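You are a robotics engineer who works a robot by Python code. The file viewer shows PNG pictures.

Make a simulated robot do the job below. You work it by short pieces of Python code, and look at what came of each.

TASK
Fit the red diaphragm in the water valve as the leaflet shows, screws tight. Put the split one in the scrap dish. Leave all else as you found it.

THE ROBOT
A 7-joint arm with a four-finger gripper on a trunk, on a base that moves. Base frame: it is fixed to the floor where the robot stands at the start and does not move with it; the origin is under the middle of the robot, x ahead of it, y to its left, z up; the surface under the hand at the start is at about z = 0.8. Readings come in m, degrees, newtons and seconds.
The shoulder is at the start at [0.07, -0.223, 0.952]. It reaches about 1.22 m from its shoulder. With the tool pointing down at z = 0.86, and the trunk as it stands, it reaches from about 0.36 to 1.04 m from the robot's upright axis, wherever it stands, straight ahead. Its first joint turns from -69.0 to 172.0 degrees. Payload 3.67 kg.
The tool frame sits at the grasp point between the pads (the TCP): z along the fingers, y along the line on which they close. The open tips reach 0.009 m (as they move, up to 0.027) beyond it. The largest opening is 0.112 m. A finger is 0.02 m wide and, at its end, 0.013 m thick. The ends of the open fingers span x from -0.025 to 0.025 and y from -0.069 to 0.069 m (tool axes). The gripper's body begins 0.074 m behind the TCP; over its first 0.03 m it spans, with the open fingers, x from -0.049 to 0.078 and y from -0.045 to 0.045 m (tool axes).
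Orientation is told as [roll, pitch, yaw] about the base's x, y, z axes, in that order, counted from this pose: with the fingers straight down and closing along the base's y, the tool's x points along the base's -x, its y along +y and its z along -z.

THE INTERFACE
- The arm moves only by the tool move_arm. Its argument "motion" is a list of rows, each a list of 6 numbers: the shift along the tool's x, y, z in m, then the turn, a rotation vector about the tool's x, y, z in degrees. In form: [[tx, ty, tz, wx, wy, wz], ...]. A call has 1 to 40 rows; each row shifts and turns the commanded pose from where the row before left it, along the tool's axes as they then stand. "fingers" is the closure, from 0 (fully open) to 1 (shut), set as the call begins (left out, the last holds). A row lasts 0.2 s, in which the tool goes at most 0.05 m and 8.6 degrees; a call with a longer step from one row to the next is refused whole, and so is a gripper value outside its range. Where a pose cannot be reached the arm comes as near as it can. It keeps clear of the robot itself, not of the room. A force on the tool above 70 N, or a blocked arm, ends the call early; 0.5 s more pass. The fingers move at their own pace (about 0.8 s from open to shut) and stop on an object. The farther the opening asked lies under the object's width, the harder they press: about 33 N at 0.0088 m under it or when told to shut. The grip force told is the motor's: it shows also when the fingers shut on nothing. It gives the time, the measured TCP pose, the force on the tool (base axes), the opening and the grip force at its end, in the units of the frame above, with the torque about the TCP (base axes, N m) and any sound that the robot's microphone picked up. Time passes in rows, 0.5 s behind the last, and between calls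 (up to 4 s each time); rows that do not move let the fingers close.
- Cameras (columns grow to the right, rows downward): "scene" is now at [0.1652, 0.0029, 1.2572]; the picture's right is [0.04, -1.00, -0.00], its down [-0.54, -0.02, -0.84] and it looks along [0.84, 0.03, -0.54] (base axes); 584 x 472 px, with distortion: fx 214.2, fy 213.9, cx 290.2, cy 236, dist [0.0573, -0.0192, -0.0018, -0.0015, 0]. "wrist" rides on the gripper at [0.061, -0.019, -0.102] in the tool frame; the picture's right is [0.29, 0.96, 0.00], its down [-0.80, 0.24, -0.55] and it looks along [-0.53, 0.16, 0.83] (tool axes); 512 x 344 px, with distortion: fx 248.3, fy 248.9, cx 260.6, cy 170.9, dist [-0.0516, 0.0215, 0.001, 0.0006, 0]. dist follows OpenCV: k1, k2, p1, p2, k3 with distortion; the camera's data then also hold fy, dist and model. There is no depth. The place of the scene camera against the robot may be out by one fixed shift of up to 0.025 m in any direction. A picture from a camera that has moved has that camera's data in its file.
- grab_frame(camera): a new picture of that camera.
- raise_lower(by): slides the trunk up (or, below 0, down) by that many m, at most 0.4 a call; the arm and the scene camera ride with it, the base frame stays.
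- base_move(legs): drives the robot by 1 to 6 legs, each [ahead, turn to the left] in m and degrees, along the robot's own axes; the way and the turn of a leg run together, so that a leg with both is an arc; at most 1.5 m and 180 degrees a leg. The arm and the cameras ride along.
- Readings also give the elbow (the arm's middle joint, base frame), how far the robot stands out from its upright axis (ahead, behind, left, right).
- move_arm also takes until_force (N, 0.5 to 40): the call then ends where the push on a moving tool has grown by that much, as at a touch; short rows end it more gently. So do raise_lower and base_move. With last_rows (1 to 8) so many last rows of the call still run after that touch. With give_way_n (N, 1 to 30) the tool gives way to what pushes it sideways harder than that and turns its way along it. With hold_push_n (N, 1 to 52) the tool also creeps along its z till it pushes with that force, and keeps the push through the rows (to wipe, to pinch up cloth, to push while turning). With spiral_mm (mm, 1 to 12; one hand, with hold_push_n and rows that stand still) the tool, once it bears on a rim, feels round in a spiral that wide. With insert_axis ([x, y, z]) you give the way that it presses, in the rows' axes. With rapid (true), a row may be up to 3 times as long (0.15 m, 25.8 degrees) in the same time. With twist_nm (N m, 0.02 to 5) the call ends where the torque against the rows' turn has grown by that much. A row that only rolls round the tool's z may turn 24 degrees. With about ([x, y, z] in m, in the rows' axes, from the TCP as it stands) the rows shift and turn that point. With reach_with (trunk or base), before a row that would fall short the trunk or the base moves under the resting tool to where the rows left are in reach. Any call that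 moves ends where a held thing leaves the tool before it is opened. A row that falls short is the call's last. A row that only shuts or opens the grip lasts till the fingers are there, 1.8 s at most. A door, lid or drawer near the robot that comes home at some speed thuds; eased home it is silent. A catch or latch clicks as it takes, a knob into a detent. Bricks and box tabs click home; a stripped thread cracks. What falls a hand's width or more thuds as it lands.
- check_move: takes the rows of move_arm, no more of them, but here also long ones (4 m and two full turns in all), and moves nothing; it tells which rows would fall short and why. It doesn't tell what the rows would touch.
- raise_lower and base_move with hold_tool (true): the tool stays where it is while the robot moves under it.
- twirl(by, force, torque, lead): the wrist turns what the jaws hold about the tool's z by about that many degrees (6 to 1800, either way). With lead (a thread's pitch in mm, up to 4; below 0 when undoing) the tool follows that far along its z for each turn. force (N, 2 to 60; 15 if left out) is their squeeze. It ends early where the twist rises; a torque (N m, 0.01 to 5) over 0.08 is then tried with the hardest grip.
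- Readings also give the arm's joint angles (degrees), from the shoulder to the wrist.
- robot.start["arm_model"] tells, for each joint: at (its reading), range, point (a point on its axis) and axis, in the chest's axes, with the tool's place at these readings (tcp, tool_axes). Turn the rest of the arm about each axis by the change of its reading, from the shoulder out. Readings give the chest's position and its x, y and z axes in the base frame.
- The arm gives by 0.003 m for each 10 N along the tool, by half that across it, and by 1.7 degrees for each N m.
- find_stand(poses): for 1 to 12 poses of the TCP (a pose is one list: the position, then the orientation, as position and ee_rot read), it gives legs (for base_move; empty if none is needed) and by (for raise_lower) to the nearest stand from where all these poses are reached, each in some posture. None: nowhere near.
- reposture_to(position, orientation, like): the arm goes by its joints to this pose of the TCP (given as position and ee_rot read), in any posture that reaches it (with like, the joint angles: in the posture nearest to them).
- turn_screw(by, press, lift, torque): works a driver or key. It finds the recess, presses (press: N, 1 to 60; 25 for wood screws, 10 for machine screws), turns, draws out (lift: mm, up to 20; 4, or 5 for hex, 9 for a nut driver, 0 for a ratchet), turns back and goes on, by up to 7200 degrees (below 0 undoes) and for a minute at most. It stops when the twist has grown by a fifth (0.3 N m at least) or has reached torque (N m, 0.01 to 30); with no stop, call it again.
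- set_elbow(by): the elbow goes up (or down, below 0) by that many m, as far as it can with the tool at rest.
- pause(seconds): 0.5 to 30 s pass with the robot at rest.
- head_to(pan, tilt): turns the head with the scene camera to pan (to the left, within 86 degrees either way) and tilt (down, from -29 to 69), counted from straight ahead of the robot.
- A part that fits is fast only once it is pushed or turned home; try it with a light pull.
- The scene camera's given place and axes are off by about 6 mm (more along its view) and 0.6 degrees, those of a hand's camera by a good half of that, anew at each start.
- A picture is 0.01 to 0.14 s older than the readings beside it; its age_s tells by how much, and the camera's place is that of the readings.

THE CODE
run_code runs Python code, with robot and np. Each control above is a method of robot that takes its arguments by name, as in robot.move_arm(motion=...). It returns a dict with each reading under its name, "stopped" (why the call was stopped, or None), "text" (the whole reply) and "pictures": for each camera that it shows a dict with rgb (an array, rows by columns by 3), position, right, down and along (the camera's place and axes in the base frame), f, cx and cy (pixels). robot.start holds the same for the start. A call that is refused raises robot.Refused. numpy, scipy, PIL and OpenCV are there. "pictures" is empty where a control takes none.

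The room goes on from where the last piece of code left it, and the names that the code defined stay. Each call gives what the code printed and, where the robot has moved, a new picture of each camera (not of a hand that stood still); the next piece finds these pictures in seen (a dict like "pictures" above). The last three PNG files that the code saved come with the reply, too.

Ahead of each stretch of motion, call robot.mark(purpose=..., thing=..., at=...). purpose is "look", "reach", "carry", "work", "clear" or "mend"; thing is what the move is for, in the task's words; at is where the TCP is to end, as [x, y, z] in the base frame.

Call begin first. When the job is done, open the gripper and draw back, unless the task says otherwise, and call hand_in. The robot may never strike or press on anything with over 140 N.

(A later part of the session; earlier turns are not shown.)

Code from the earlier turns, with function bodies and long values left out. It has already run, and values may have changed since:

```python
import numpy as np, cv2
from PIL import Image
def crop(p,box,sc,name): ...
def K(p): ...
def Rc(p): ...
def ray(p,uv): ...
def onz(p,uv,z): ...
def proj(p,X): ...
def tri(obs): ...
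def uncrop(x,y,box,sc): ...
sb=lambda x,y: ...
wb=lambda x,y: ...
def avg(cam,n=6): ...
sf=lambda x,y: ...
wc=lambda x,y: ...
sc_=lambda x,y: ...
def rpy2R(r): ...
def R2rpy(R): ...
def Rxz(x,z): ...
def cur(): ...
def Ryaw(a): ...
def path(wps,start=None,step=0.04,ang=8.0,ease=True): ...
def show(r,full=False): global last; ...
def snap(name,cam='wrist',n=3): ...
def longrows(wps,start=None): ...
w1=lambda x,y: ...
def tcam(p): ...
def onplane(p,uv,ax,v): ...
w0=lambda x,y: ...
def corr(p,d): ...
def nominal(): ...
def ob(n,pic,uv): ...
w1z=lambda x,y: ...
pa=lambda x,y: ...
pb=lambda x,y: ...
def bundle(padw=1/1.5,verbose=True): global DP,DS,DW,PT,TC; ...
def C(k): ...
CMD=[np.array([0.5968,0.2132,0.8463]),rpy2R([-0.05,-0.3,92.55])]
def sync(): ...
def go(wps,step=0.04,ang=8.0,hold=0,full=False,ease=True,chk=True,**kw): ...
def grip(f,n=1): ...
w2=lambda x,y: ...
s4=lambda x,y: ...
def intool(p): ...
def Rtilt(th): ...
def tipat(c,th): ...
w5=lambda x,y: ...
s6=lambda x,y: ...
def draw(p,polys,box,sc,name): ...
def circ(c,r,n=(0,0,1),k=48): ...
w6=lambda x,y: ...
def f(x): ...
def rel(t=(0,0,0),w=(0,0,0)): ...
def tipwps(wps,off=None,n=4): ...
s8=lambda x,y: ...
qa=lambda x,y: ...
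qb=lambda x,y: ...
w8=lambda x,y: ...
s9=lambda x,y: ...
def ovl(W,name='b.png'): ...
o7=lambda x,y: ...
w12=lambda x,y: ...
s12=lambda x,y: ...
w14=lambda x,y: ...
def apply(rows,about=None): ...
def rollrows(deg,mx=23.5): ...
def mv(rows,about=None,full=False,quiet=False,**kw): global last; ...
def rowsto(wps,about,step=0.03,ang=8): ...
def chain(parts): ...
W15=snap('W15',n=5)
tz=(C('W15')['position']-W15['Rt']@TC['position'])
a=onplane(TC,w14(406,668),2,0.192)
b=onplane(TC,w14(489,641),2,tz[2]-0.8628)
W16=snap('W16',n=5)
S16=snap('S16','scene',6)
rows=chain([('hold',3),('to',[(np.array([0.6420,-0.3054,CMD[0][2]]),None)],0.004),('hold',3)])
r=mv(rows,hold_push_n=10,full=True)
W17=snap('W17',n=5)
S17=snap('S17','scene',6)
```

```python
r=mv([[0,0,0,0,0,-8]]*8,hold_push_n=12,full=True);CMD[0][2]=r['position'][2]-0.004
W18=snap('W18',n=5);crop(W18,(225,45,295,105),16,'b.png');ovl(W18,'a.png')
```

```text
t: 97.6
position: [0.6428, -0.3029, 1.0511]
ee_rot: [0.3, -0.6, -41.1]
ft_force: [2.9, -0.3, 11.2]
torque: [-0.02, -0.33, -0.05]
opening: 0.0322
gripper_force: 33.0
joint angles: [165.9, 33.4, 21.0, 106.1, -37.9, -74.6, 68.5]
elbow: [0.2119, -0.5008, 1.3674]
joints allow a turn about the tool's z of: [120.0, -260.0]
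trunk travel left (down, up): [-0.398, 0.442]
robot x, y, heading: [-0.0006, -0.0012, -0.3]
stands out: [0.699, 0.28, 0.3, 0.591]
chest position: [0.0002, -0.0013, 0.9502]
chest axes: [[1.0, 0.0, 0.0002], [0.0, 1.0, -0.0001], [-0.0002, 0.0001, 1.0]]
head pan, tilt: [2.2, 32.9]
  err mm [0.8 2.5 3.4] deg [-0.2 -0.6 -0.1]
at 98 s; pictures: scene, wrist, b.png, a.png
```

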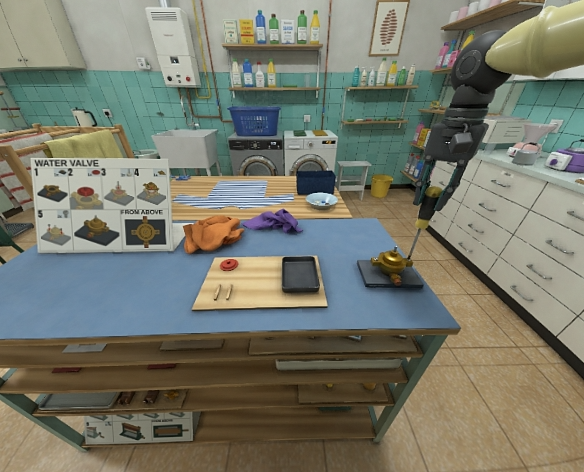

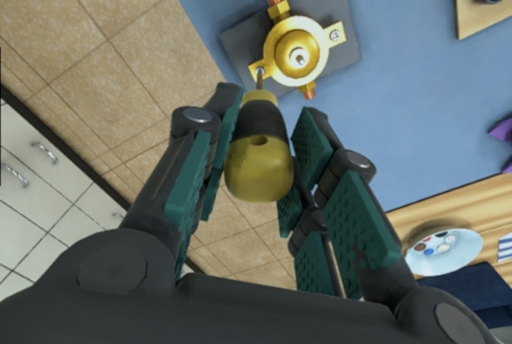

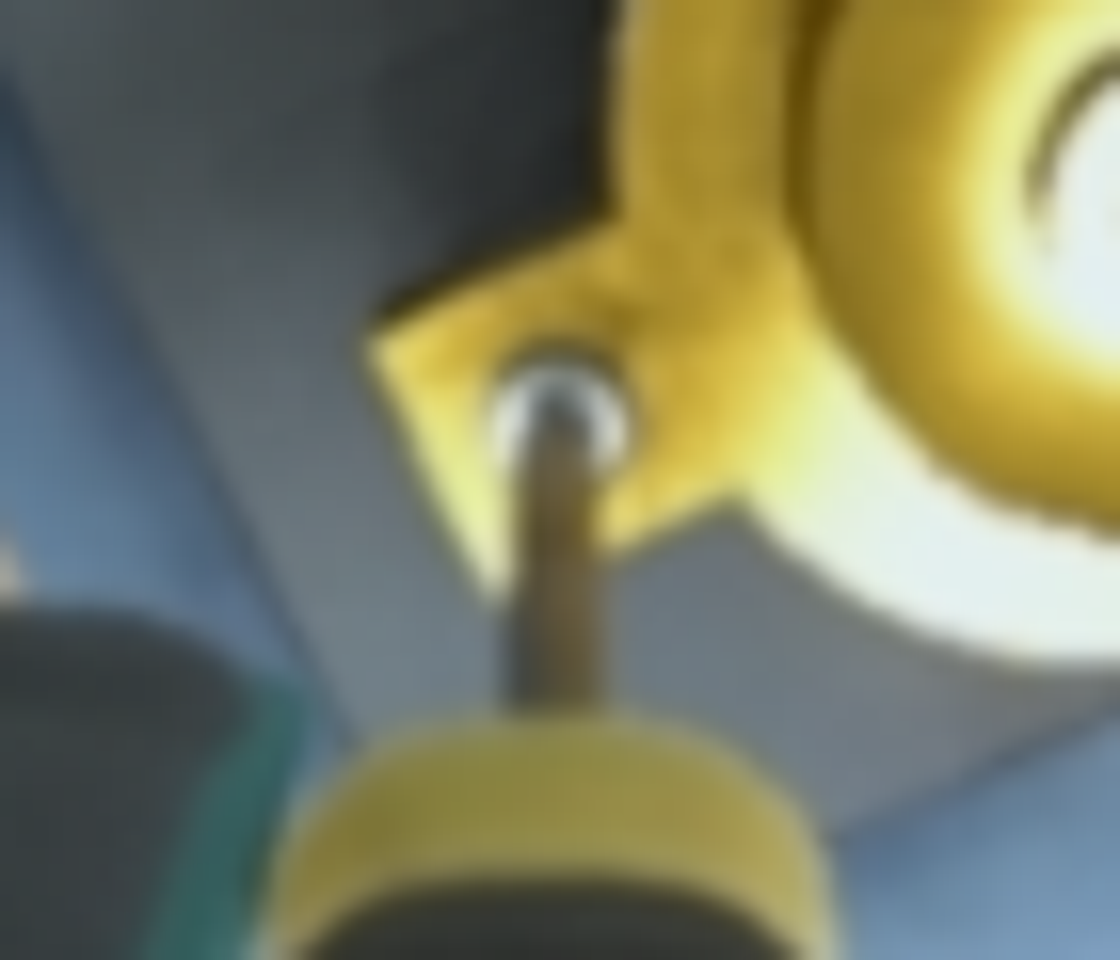

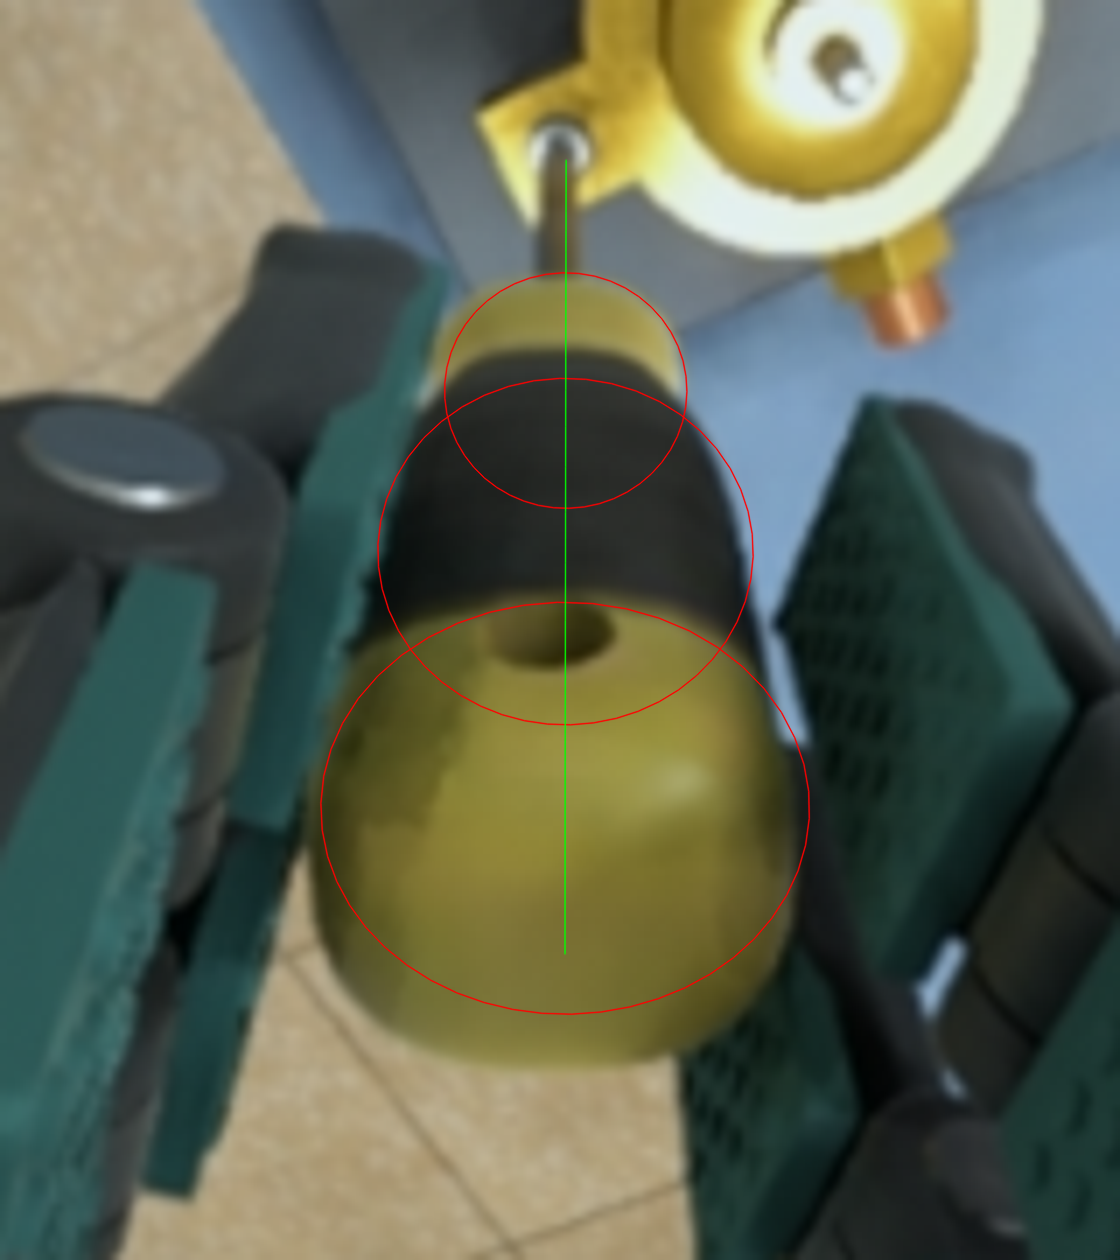

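```python
r=mv(rollrows(-206)+[[0]*6]*2,hold_push_n=10,full=True);CMD[0][2]=r['position'][2]-0.003
W19=snap('W19',n=5);crop(W19,(225,45,295,105),16,'b.png');ovl(W19,'a.png')
```

```text
t: 101.0
position: [0.641, -0.3037, 1.0522]
ee_rot: [0.4, 0.4, 164.8]
ft_force: [0.4, 0.4, 7.6]
mean force: [0.8, -0.76, 9.23]
torque: [-0.08, -0.15, -0.01]
opening: 0.0322
gripper_force: 32.8
joint angles: [147.2, 51.7, 53.3, 106.0, -56.7, -93.2, -120.9]
elbow: [0.2736, -0.6166, 1.228]
joints allow a turn about the tool's z of: [320.0, -50.0]
trunk travel left (down, up): [-0.398, 0.442]
robot x, y, heading: [-0.0006, -0.0012, -0.3]
stands out: [0.73, 0.28, 0.3, 0.709]
chest position: [0.0002, -0.0014, 0.9502]
chest axes: [[1.0, 0.0, 0.0002], [0.0, 1.0, 0.0], [-0.0002, 0.0, 1.0]]
head pan, tilt: [2.2, 32.9]
  err mm [-1.   1.7  5.1] deg [-0.5 -0.3 -0.2]
at 101 s; pictures: scene, wrist, b.png, a.png
```

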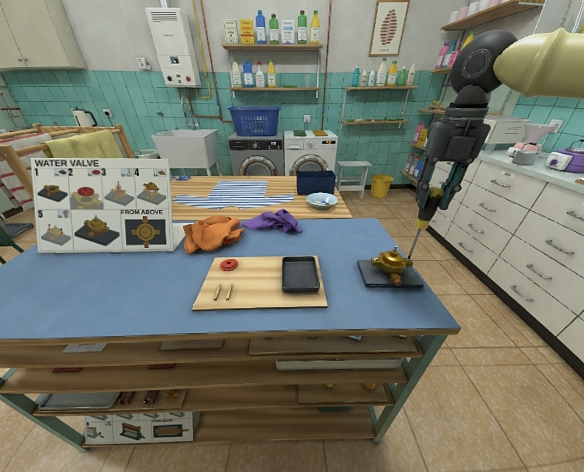

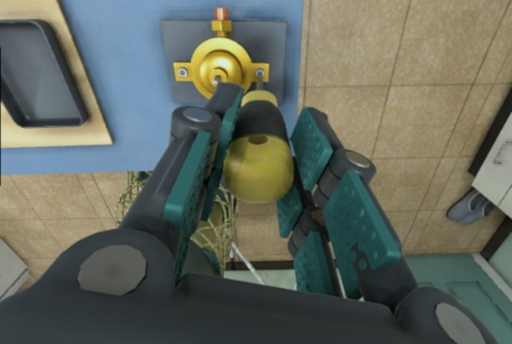

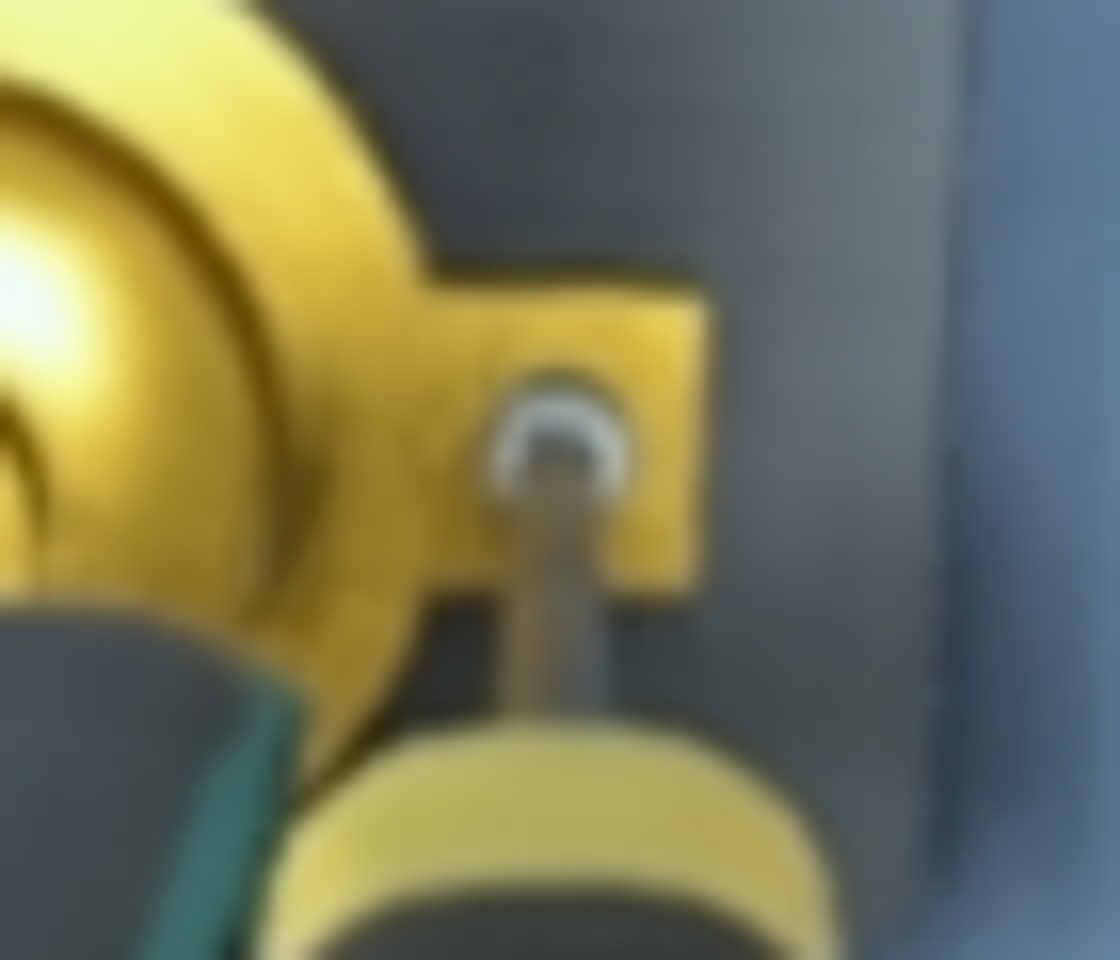

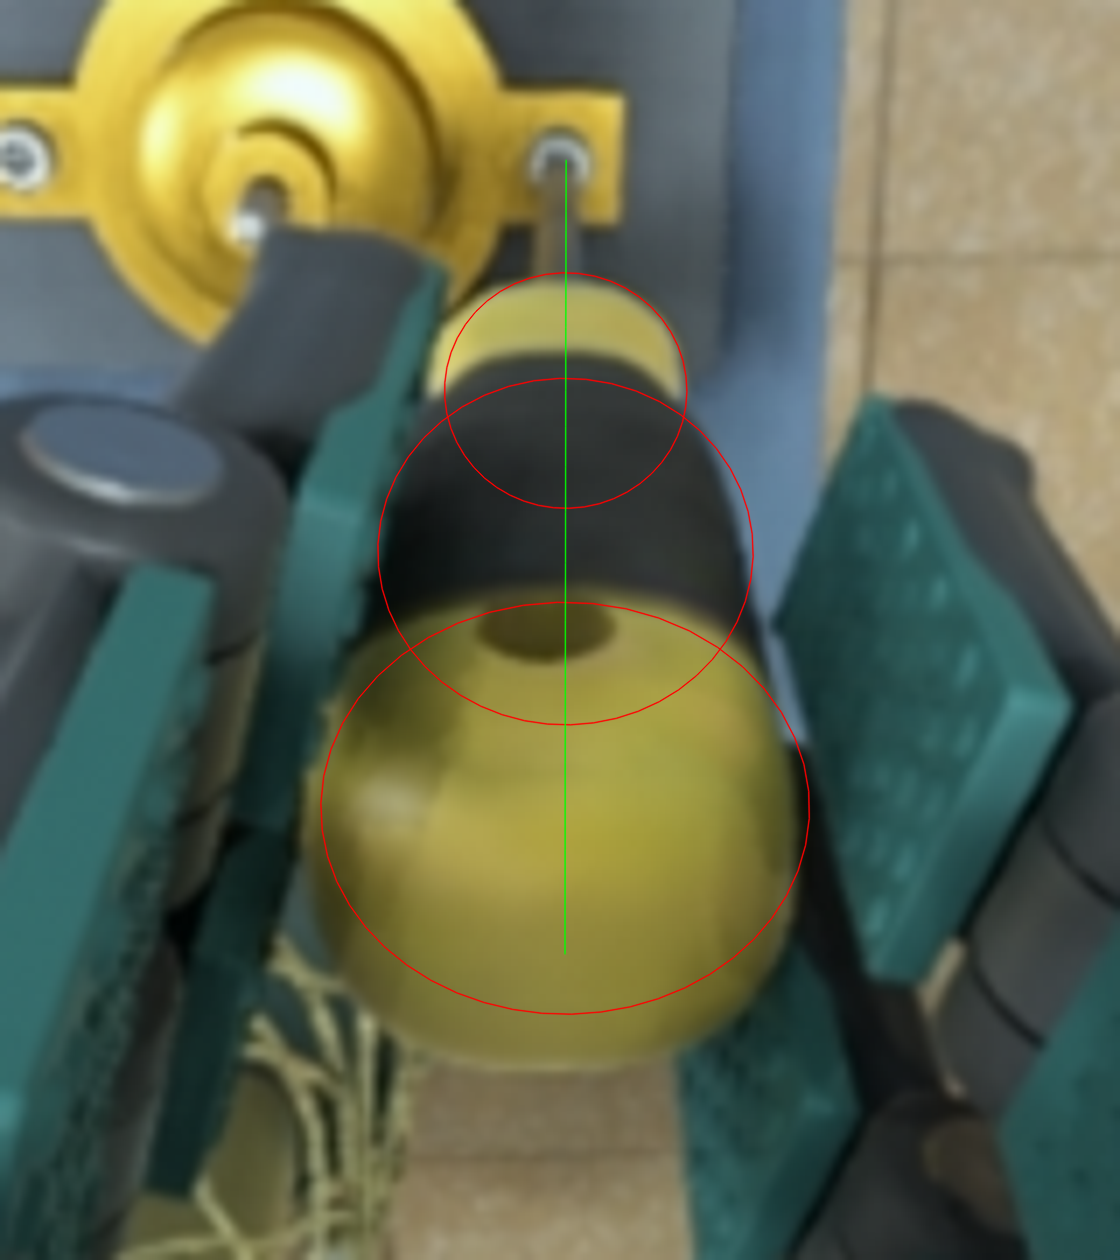

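```python
AX=np.array([0.6432,-0.3054])
z0=CMD[0][2]
rows=chain([('to',[([CMD[0][0],CMD[0][1],z0+0.005],None),([*AX,z0+0.009],None)],0.005),('roll',270),('hold',1)])
r=mv(rows)
W20=snap('W20',n=5);crop(W20,(225,45,295,105),16,'b.png');S20=snap('S20','scene',6);crop(S20,(385,235,435,275),20,'c.png')
```

```text
{'t': 104.8, 'position': [0.6424, -0.3054, 1.0567], 'ee_rot': [0.0, 0.1, -105.0], 'ft_force': [-0.3, 0.0, -0.4], 'torque': [0.0, 0.01, 0.02], 'opening': 0.0322, 'gripper_force': 32.4, 'joint angles': [169.6, 21.2, 8.7, 105.4, -23.9, -68.7, 119.3], 'elbow': [0.1935, -0.4049, 1.4247]} {'stopped': None, "joints allow a turn about the tool's z of": [50.0, -320.0]}
  err mm [-0.8  0.  -1.5] deg [ 0.1 -0.  -0. ]
at 105 s; pictures: scene, wrist, b.png, c.png
```

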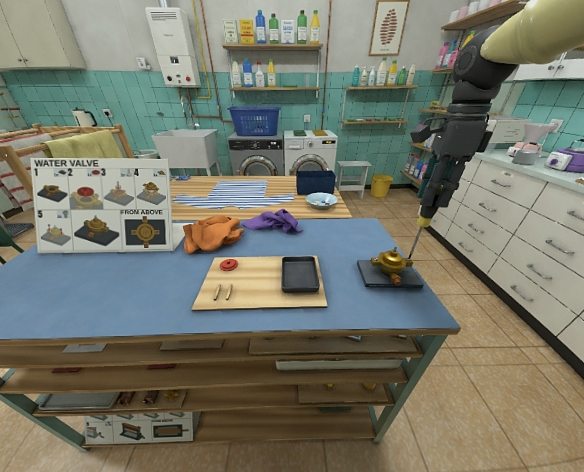

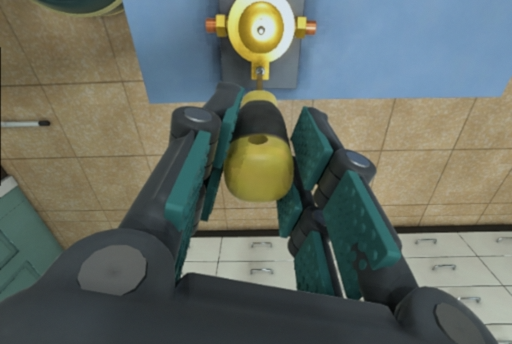

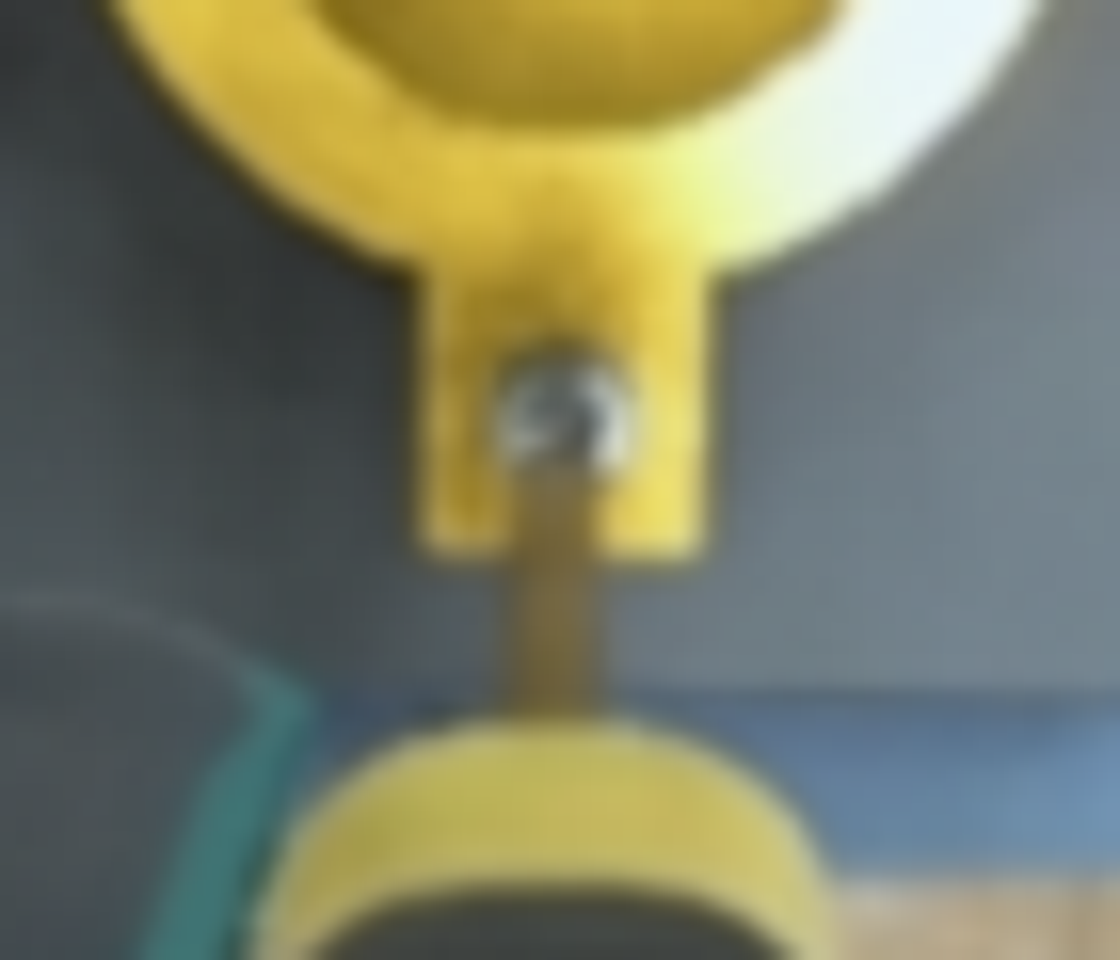

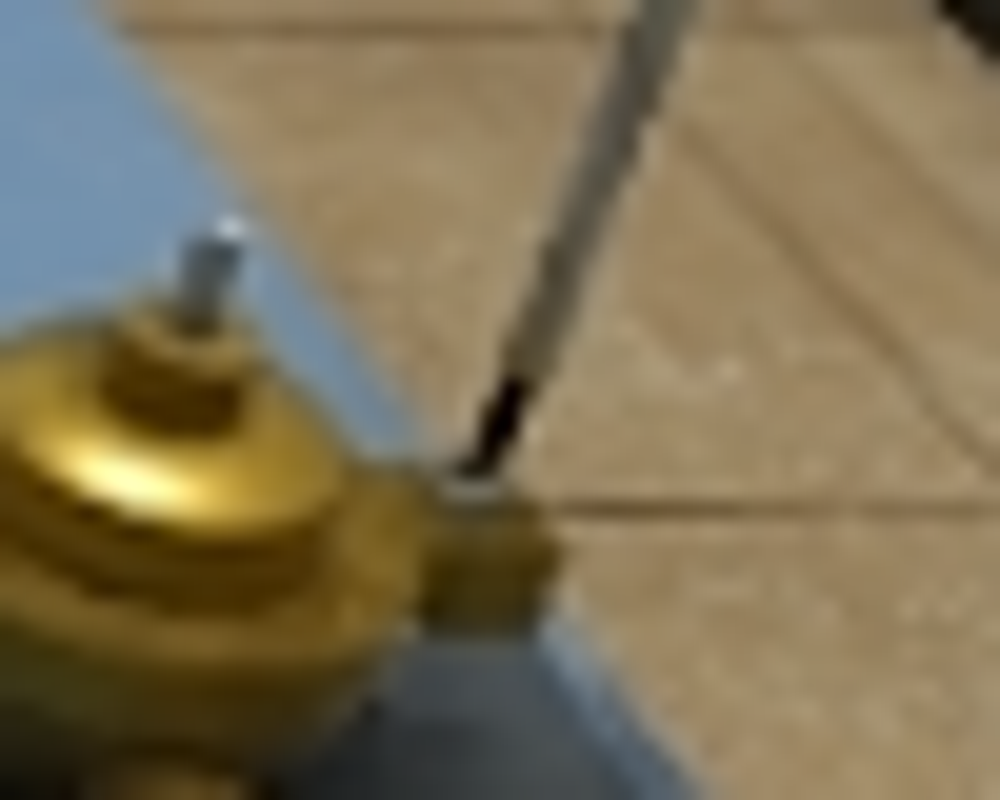

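```python
AX=np.array([0.6436,-0.3045]);HIST=[]
def gray(p): return cv2.cvtColor(p['rgb'],cv2.COLOR_RGB2GRAY).astype(np.float32)
def shift(p,ref,box,m=8):
    a=gray(ref)[box[1]:box[3],box[0]:box[2]];b=gray(p)[box[1]-m:box[3]+m,box[0]-m:box[2]+m]
    a=cv2.resize(a,None,fx=6,fy=6,interpolation=cv2.INTER_CUBIC);b=cv2.resize(b,None,fx=6,fy=6,interpolation=cv2.INTER_CUBIC)
    R=cv2.matchTemplate(b,a,cv2.TM_CCOEFF_NORMED);_,v,_,l=cv2.minMaxLoc(R);return np.array(l)/6-m,v
def montage(ps,box,sc,name,cols=4):
    ims=[np.array(Image.fromarray(p['rgb']).crop(box).resize(((box[2]-box[0])*sc,(box[3]-box[1])*sc),Image.BICUBIC)) for p in ps]
    while len(ims)%min(cols,len(ps)): ims.append(np.zeros_like(ims[0]))
    c=min(cols,len(ps));Image.fromarray(np.vstack([np.hstack(ims[i:i+c]) for i in range(0,len(ims),c)])).save(name)
def zmeas(r,p): return (r['position'][2]+(corr(p,DW)['position']-cur()[1]@TC['position'])[2])/2
def press_turn(deg,push=10,pre=3,**kw):
    first=[[*(CMD[1].T@np.array([*(AX-CMD[0][:2]),0]))[:2],0.002,0,0,0]]
    r=mv(first+[[0]*6]*pre+rollrows(deg)+[[0]*6]*1,hold_push_n=push,quiet=True,**kw)
    p=avg('wrist',2);p['tcp'],p['Rt']=cur();z=zmeas(r,p);CMD[0][2]=z-0.0003*max(r['ft_force'][2],0)-0.0005
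    sh,v=shift(p,W19,(245,88,275,108))
    print(f"t {r['t']} z {z:.4f} xy {r['position'][:2]} rot {r['ee_rot']} F {r['ft_force']} T {r['torque']} open {r['opening']} collar {sh.round(1)} {v:.2f}",r['stopped'],{k:r[k] for k in r if 'sound' in k or 'heard' in k})
    HIST.append((z,p,r));return z,sh,r
def back(deg,up=0.009):
    z0=CMD[0][2]
    r=mv(chain([('to',[([*CMD[0][:2],z0+up],None)],0.005),('roll',deg)]),quiet=True)
    p=avg('wrist',2);p['tcp'],p['Rt']=cur();return p
ups=[];n0=len(HIST)
for i in range(3):
    z,sh,r=press_turn(-270)
    if np.abs(sh).max()>2.5 or r['stopped'] or z<1.049: break
    ups.append(back(270))
montage([h[1] for h in HIST[n0:]]+ups,(235,55,285,100),8,'a.png',3)
```

```text
t 110.0 z 1.0528 xy [0.6426, -0.305] rot [0.2, -0.1, 165.3] F [0.3, -1.1, 8.4] T [-0.18, 0.19, -0.03] open 0.0319 collar [0.2 0. ] 1.00 None {}
t 118.6 z 1.0533 xy [0.6426, -0.3056] rot [0.1, -0.4, 164.8] F [-0.8, -0.7, 9.0] T [-0.04, 0.24, 0.02] open 0.0319 collar [ 0.3 -0.2] 1.00 None {}
t 127.4 z 1.0545 xy [0.6438, -0.3025] rot [0.4, -0.6, 164.9] F [-1.5, -1.0, 8.0] T [-0.09, 0.26, -0.03] open 0.0319 collar [ 0.3 -0.3] 1.00 None {}
at 131 s; pictures: scene, wrist, a.png
```

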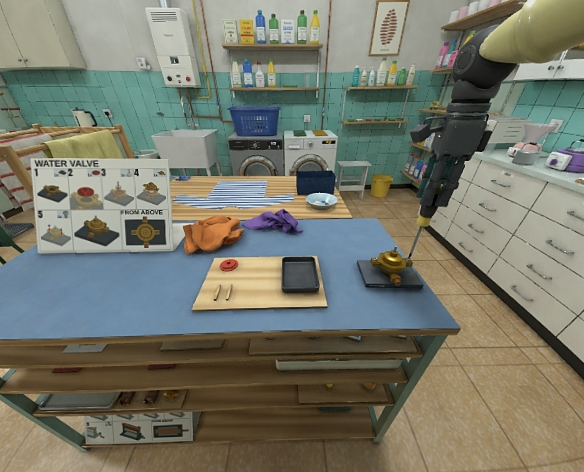

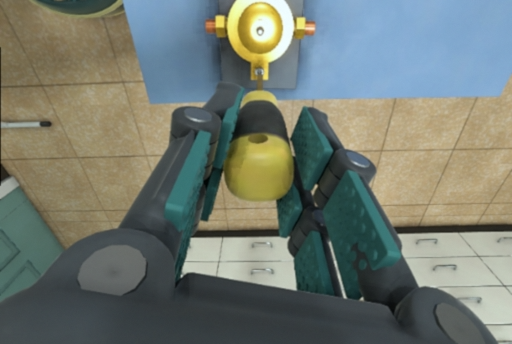

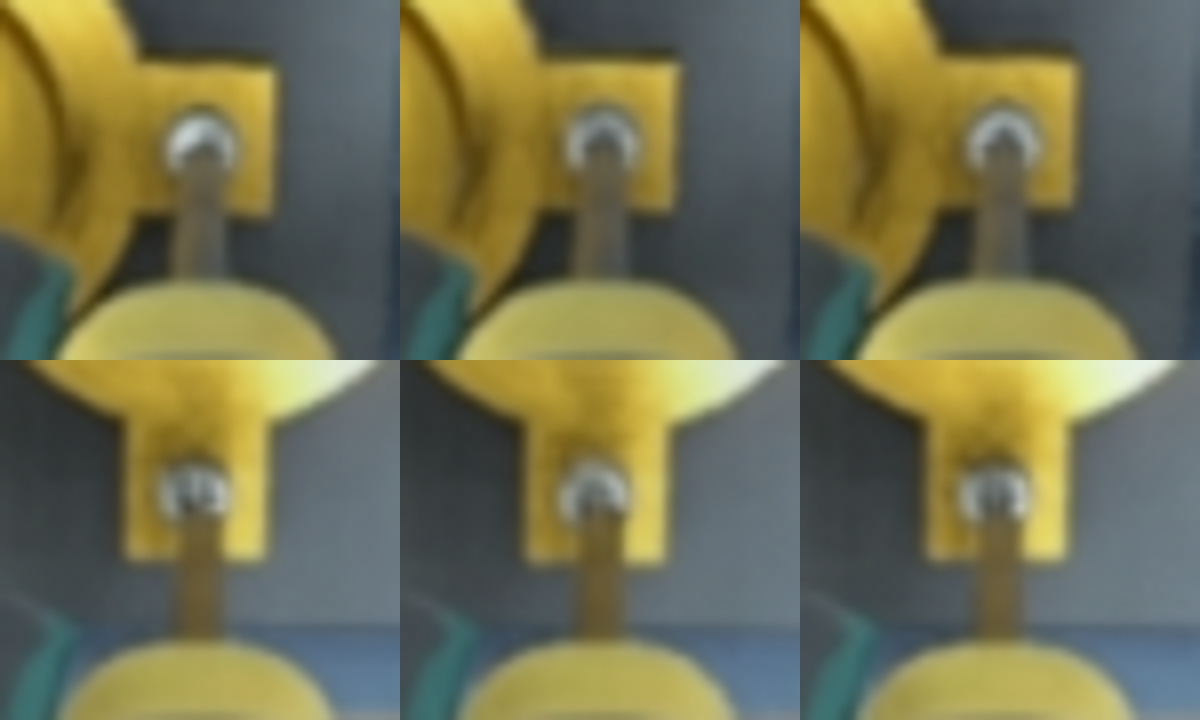

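```python
def dzimg(p,ref,box=(160,12,292,82),D=0.31):
    m=np.zeros(ref['rgb'].shape[:2],np.uint8);m[box[1]:box[3],box[0]:box[2]]=255
    a=cv2.GaussianBlur(gray(ref),(0,0),0.8);b=cv2.GaussianBlur(gray(p),(0,0),0.8)
    x0,y0,x1,y1=box
    Wm=np.array([[1,0,x0],[0,1,y0]],np.float32)
    try: _,Wm=cv2.findTransformECC(a[y0:y1,x0:x1].copy(),b,Wm,cv2.MOTION_AFFINE,(3,200,1e-7),None,1)
    except cv2.error: return np.nan
    return -D*(np.hypot(Wm[0,0],Wm[1,0])-1)*1e3
print([round(float(dzimg(h[1],W19)),2) for h in HIST])
AX=np.array([0.6429,-0.3048]);ups=[];n0=len(HIST)
for i in range(3):
    z,sh,r=press_turn(-270,push=8);print('   rise by picture',round(float(dzimg(HIST[-1][1],W19)),2))
    if np.abs(sh).max()>2.5 or r['stopped'] or z<1.052 or i==2: break
    ups.append(back(270))
montage([h[1] for h in HIST[n0:]]+ups,(235,55,285,100),8,'a.png',3)
S21=snap('S21','scene',6);crop(S21,(385,235,435,275),20,'c.png')
```

```text
[0.84, 1.73, 2.39]
t 136.3 z 1.0551 xy [0.6423, -0.3034] rot [0.3, -0.1, 164.8] F [0.0, 0.5, 4.6] T [-0.15, 0.19, 0.0] open 0.0319 collar [ 0.5 -0.3] 1.00 None {}
   rise by picture 2.98
t 144.8 z 1.0549 xy [0.6409, -0.3037] rot [0.3, 0.2, 164.8] F [-0.3, -0.8, 7.4] T [-0.11, 0.14, -0.01] open 0.0319 collar [ 0.5 -0.5] 1.00 None {}
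   rise by picture 2.86
t 153.5 z 1.0553 xy [0.641, -0.3046] rot [0.3, -0.1, 165.0] F [-0.5, -0.3, 6.5] T [-0.05, 0.06, 0.01] open 0.0319 collar [ 0.5 -0.5] 1.00 None {}
   rise by picture 2.73
at 154 s; pictures: scene, wrist, a.png, c.png
```

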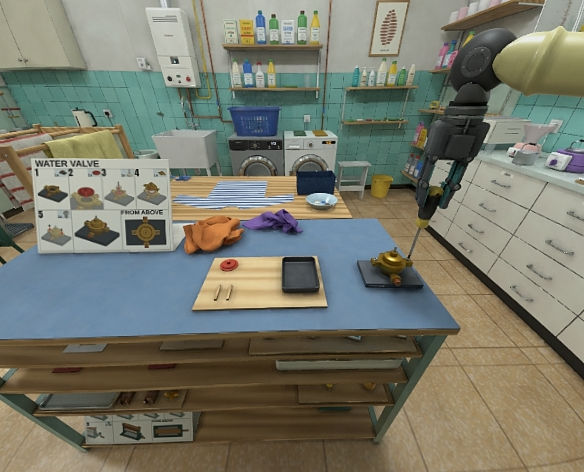

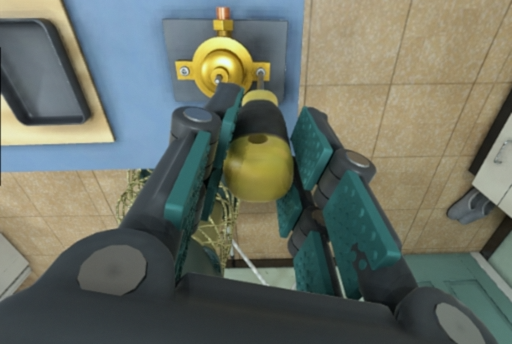

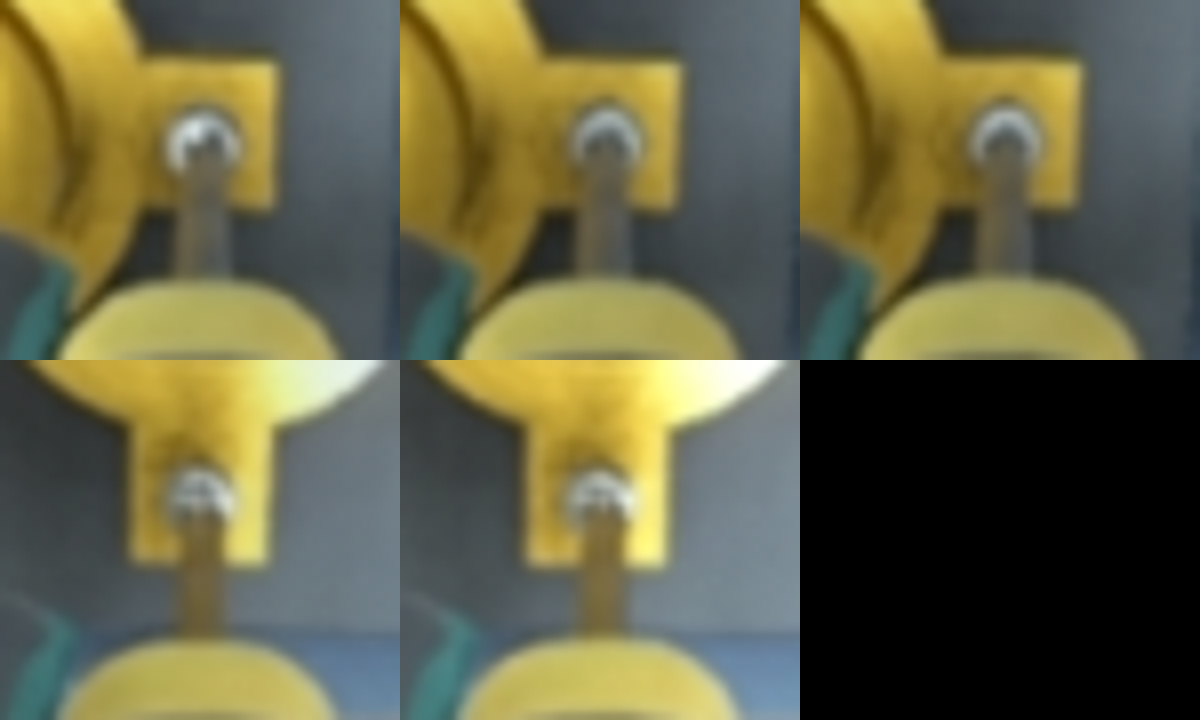

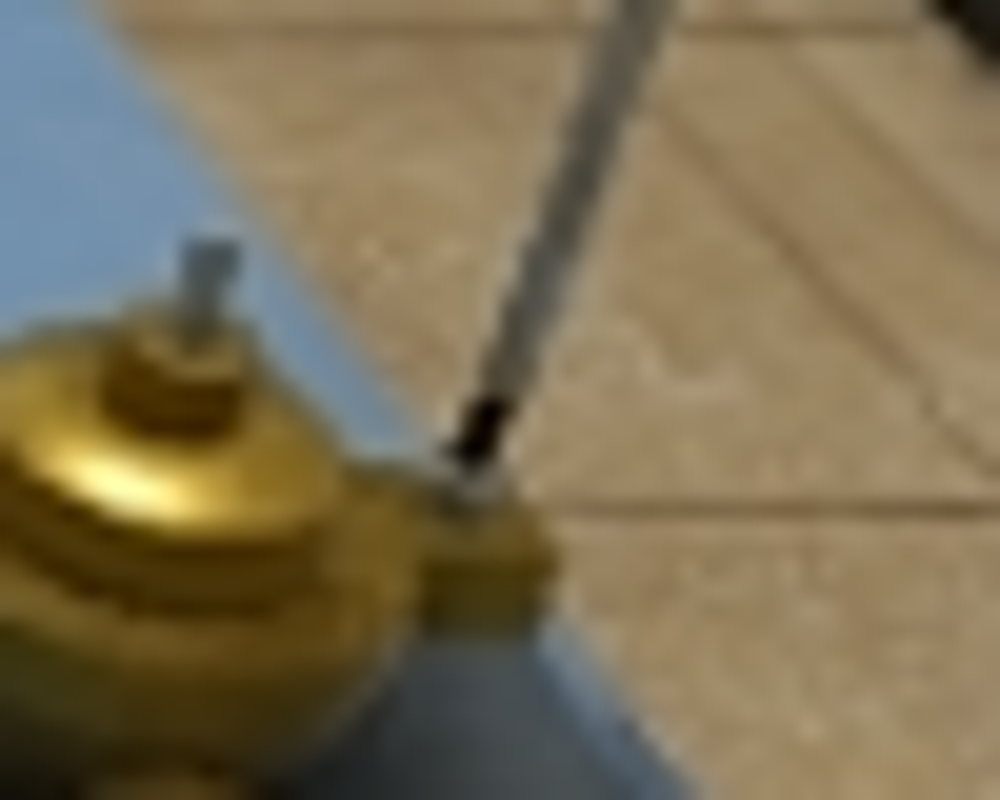

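```python
AXR=AX.copy();AX=np.array([0.6424,-0.2184]);z0=CMD[0][2]
robot.mark(purpose='carry',thing='screwdriver to the left screw',at=[0.642,-0.218,1.058])
rows=chain([('to',[([*CMD[0][:2],z0+0.012],None),([0.634,-0.295,1.10],None),([0.632,-0.26,1.112],None),([0.638,-0.225,1.10],None),([*AX,1.07],None)],0.03),('roll',270),('to',[([*AX,1.0585],Ryaw(-105))],0.008),('hold',1)])
print(robot.check_move(motion=rows)['text'])
r=mv(rows)
W22=snap('W22',n=5);crop(W22,(225,45,295,105),16,'b.png');S22=snap('S22','scene',6);crop(S22,(360,235,425,280),16,'c.png')
```

```text
every row is in reach
{'t': 158.2, 'position': [0.6407, -0.2199, 1.0571], 'ee_rot': [-0.1, 0.0, -104.9], 'ft_force': [-0.4, -0.3, -0.5], 'torque': [0.03, -0.02, 0.02], 'opening': 0.0319, 'gripper_force': 32.7, 'joint angles': [169.2, 11.3, 10.0, 106.2, -14.1, -65.6, 118.8], 'elbow': [0.1996, -0.3165, 1.4461]} {'stopped': None, "joints allow a turn about the tool's z of": [50.0, -330.0]}
  err mm [-1.7 -1.5 -1.4] deg [0.  0.1 0.1]
at 158 s; pictures: scene, wrist, b.png, c.png
```

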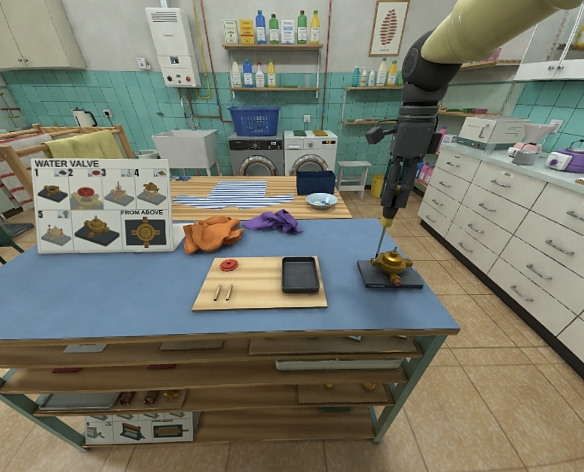

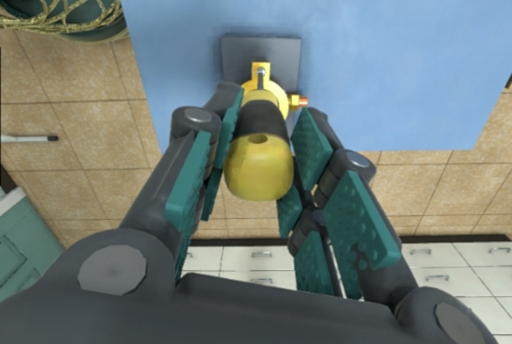

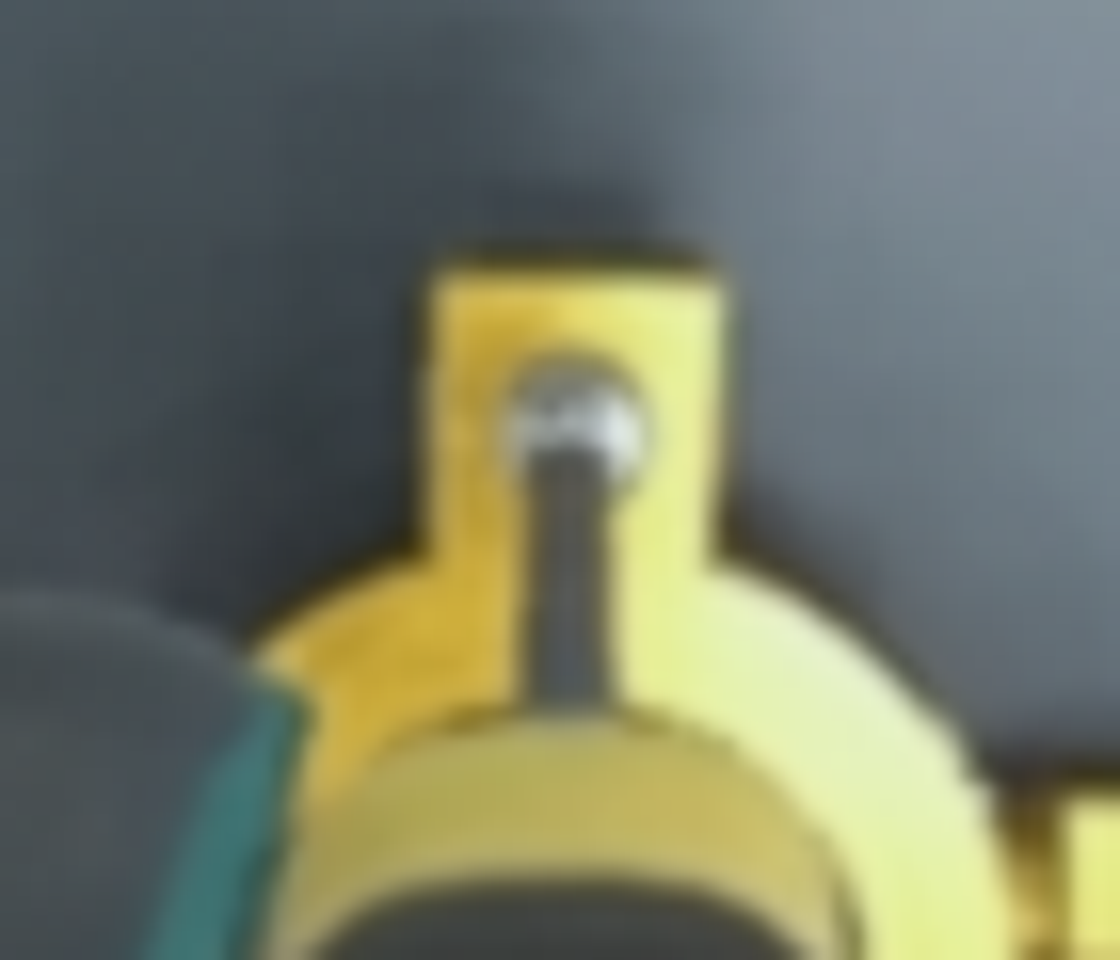

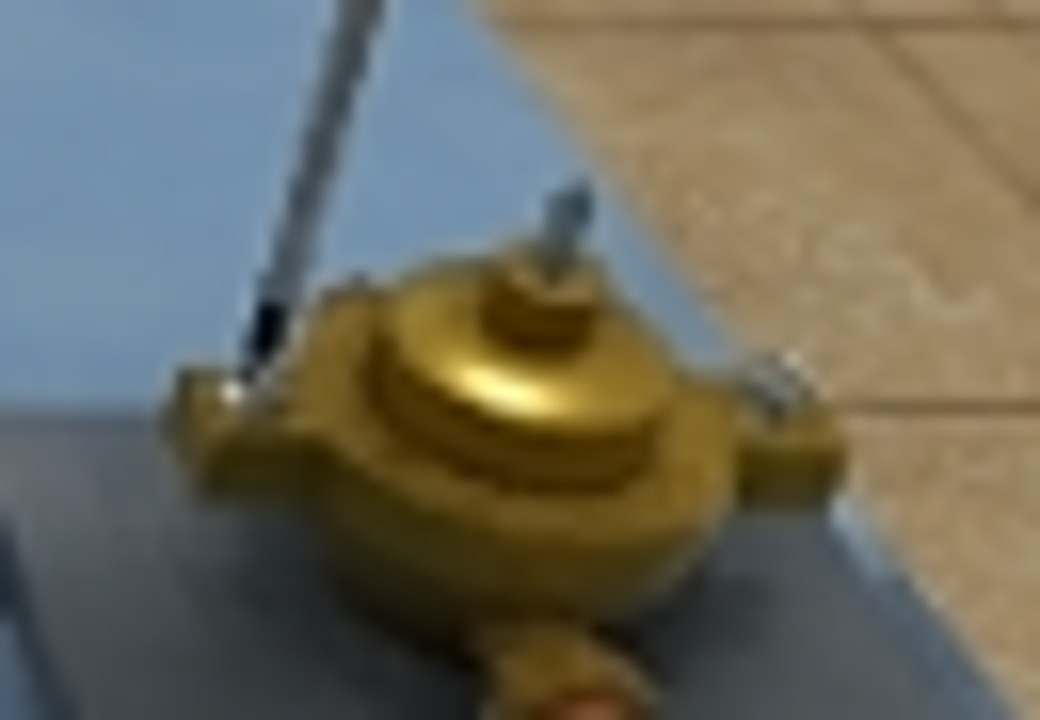

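```python
AX=np.array([0.6429,-0.2187])
robot.mark(purpose='work',thing='left screw of the water valve',at=[0.642,-0.218,1.051])
YAW0=R2rpy(CMD[1])[2]
first=[[*(CMD[1].T@np.array([*(AX-CMD[0][:2]),0]))[:2],0.002,0,0,0]]
r=mv(first+[[0]*6]*4+[[0,0,0,0,0,-6]]*18,hold_push_n=14,twist_nm=0.25,full=True)
W23=snap('W23',n=3);ovl(W23,'a.png')
```

```text
t: 163.3
position: [0.6425, -0.2181, 1.0508]
ee_rot: [-0.3, 0.0, 2.8]
ft_force: [-0.3, 0.1, 13.1]
torque: [-0.11, 0.17, 0.01]
opening: 0.0319
gripper_force: 32.4
joint angles: [161.0, 31.1, 30.6, 106.7, -37.6, -74.9, 33.0]
elbow: [0.2483, -0.4788, 1.3699]
joints allow a turn about the tool's z of: [190.0, -230.0]
trunk travel left (down, up): [-0.399, 0.441]
robot x, y, heading: [-0.0006, -0.0012, -0.3]
stands out: [0.703, 0.28, 0.3, 0.569]
chest position: [0.0009, -0.0014, 0.951]
chest axes: [[1.0, -0.0001, 0.0004], [0.0001, 1.0, 0.0], [-0.0004, 0.0, 1.0]]
head pan, tilt: [2.2, 32.9]
  err mm [-0.4  0.6 -5.7] deg [-0.3 -0.  -0.2]
at 163 s; pictures: scene, wrist, a.png
```

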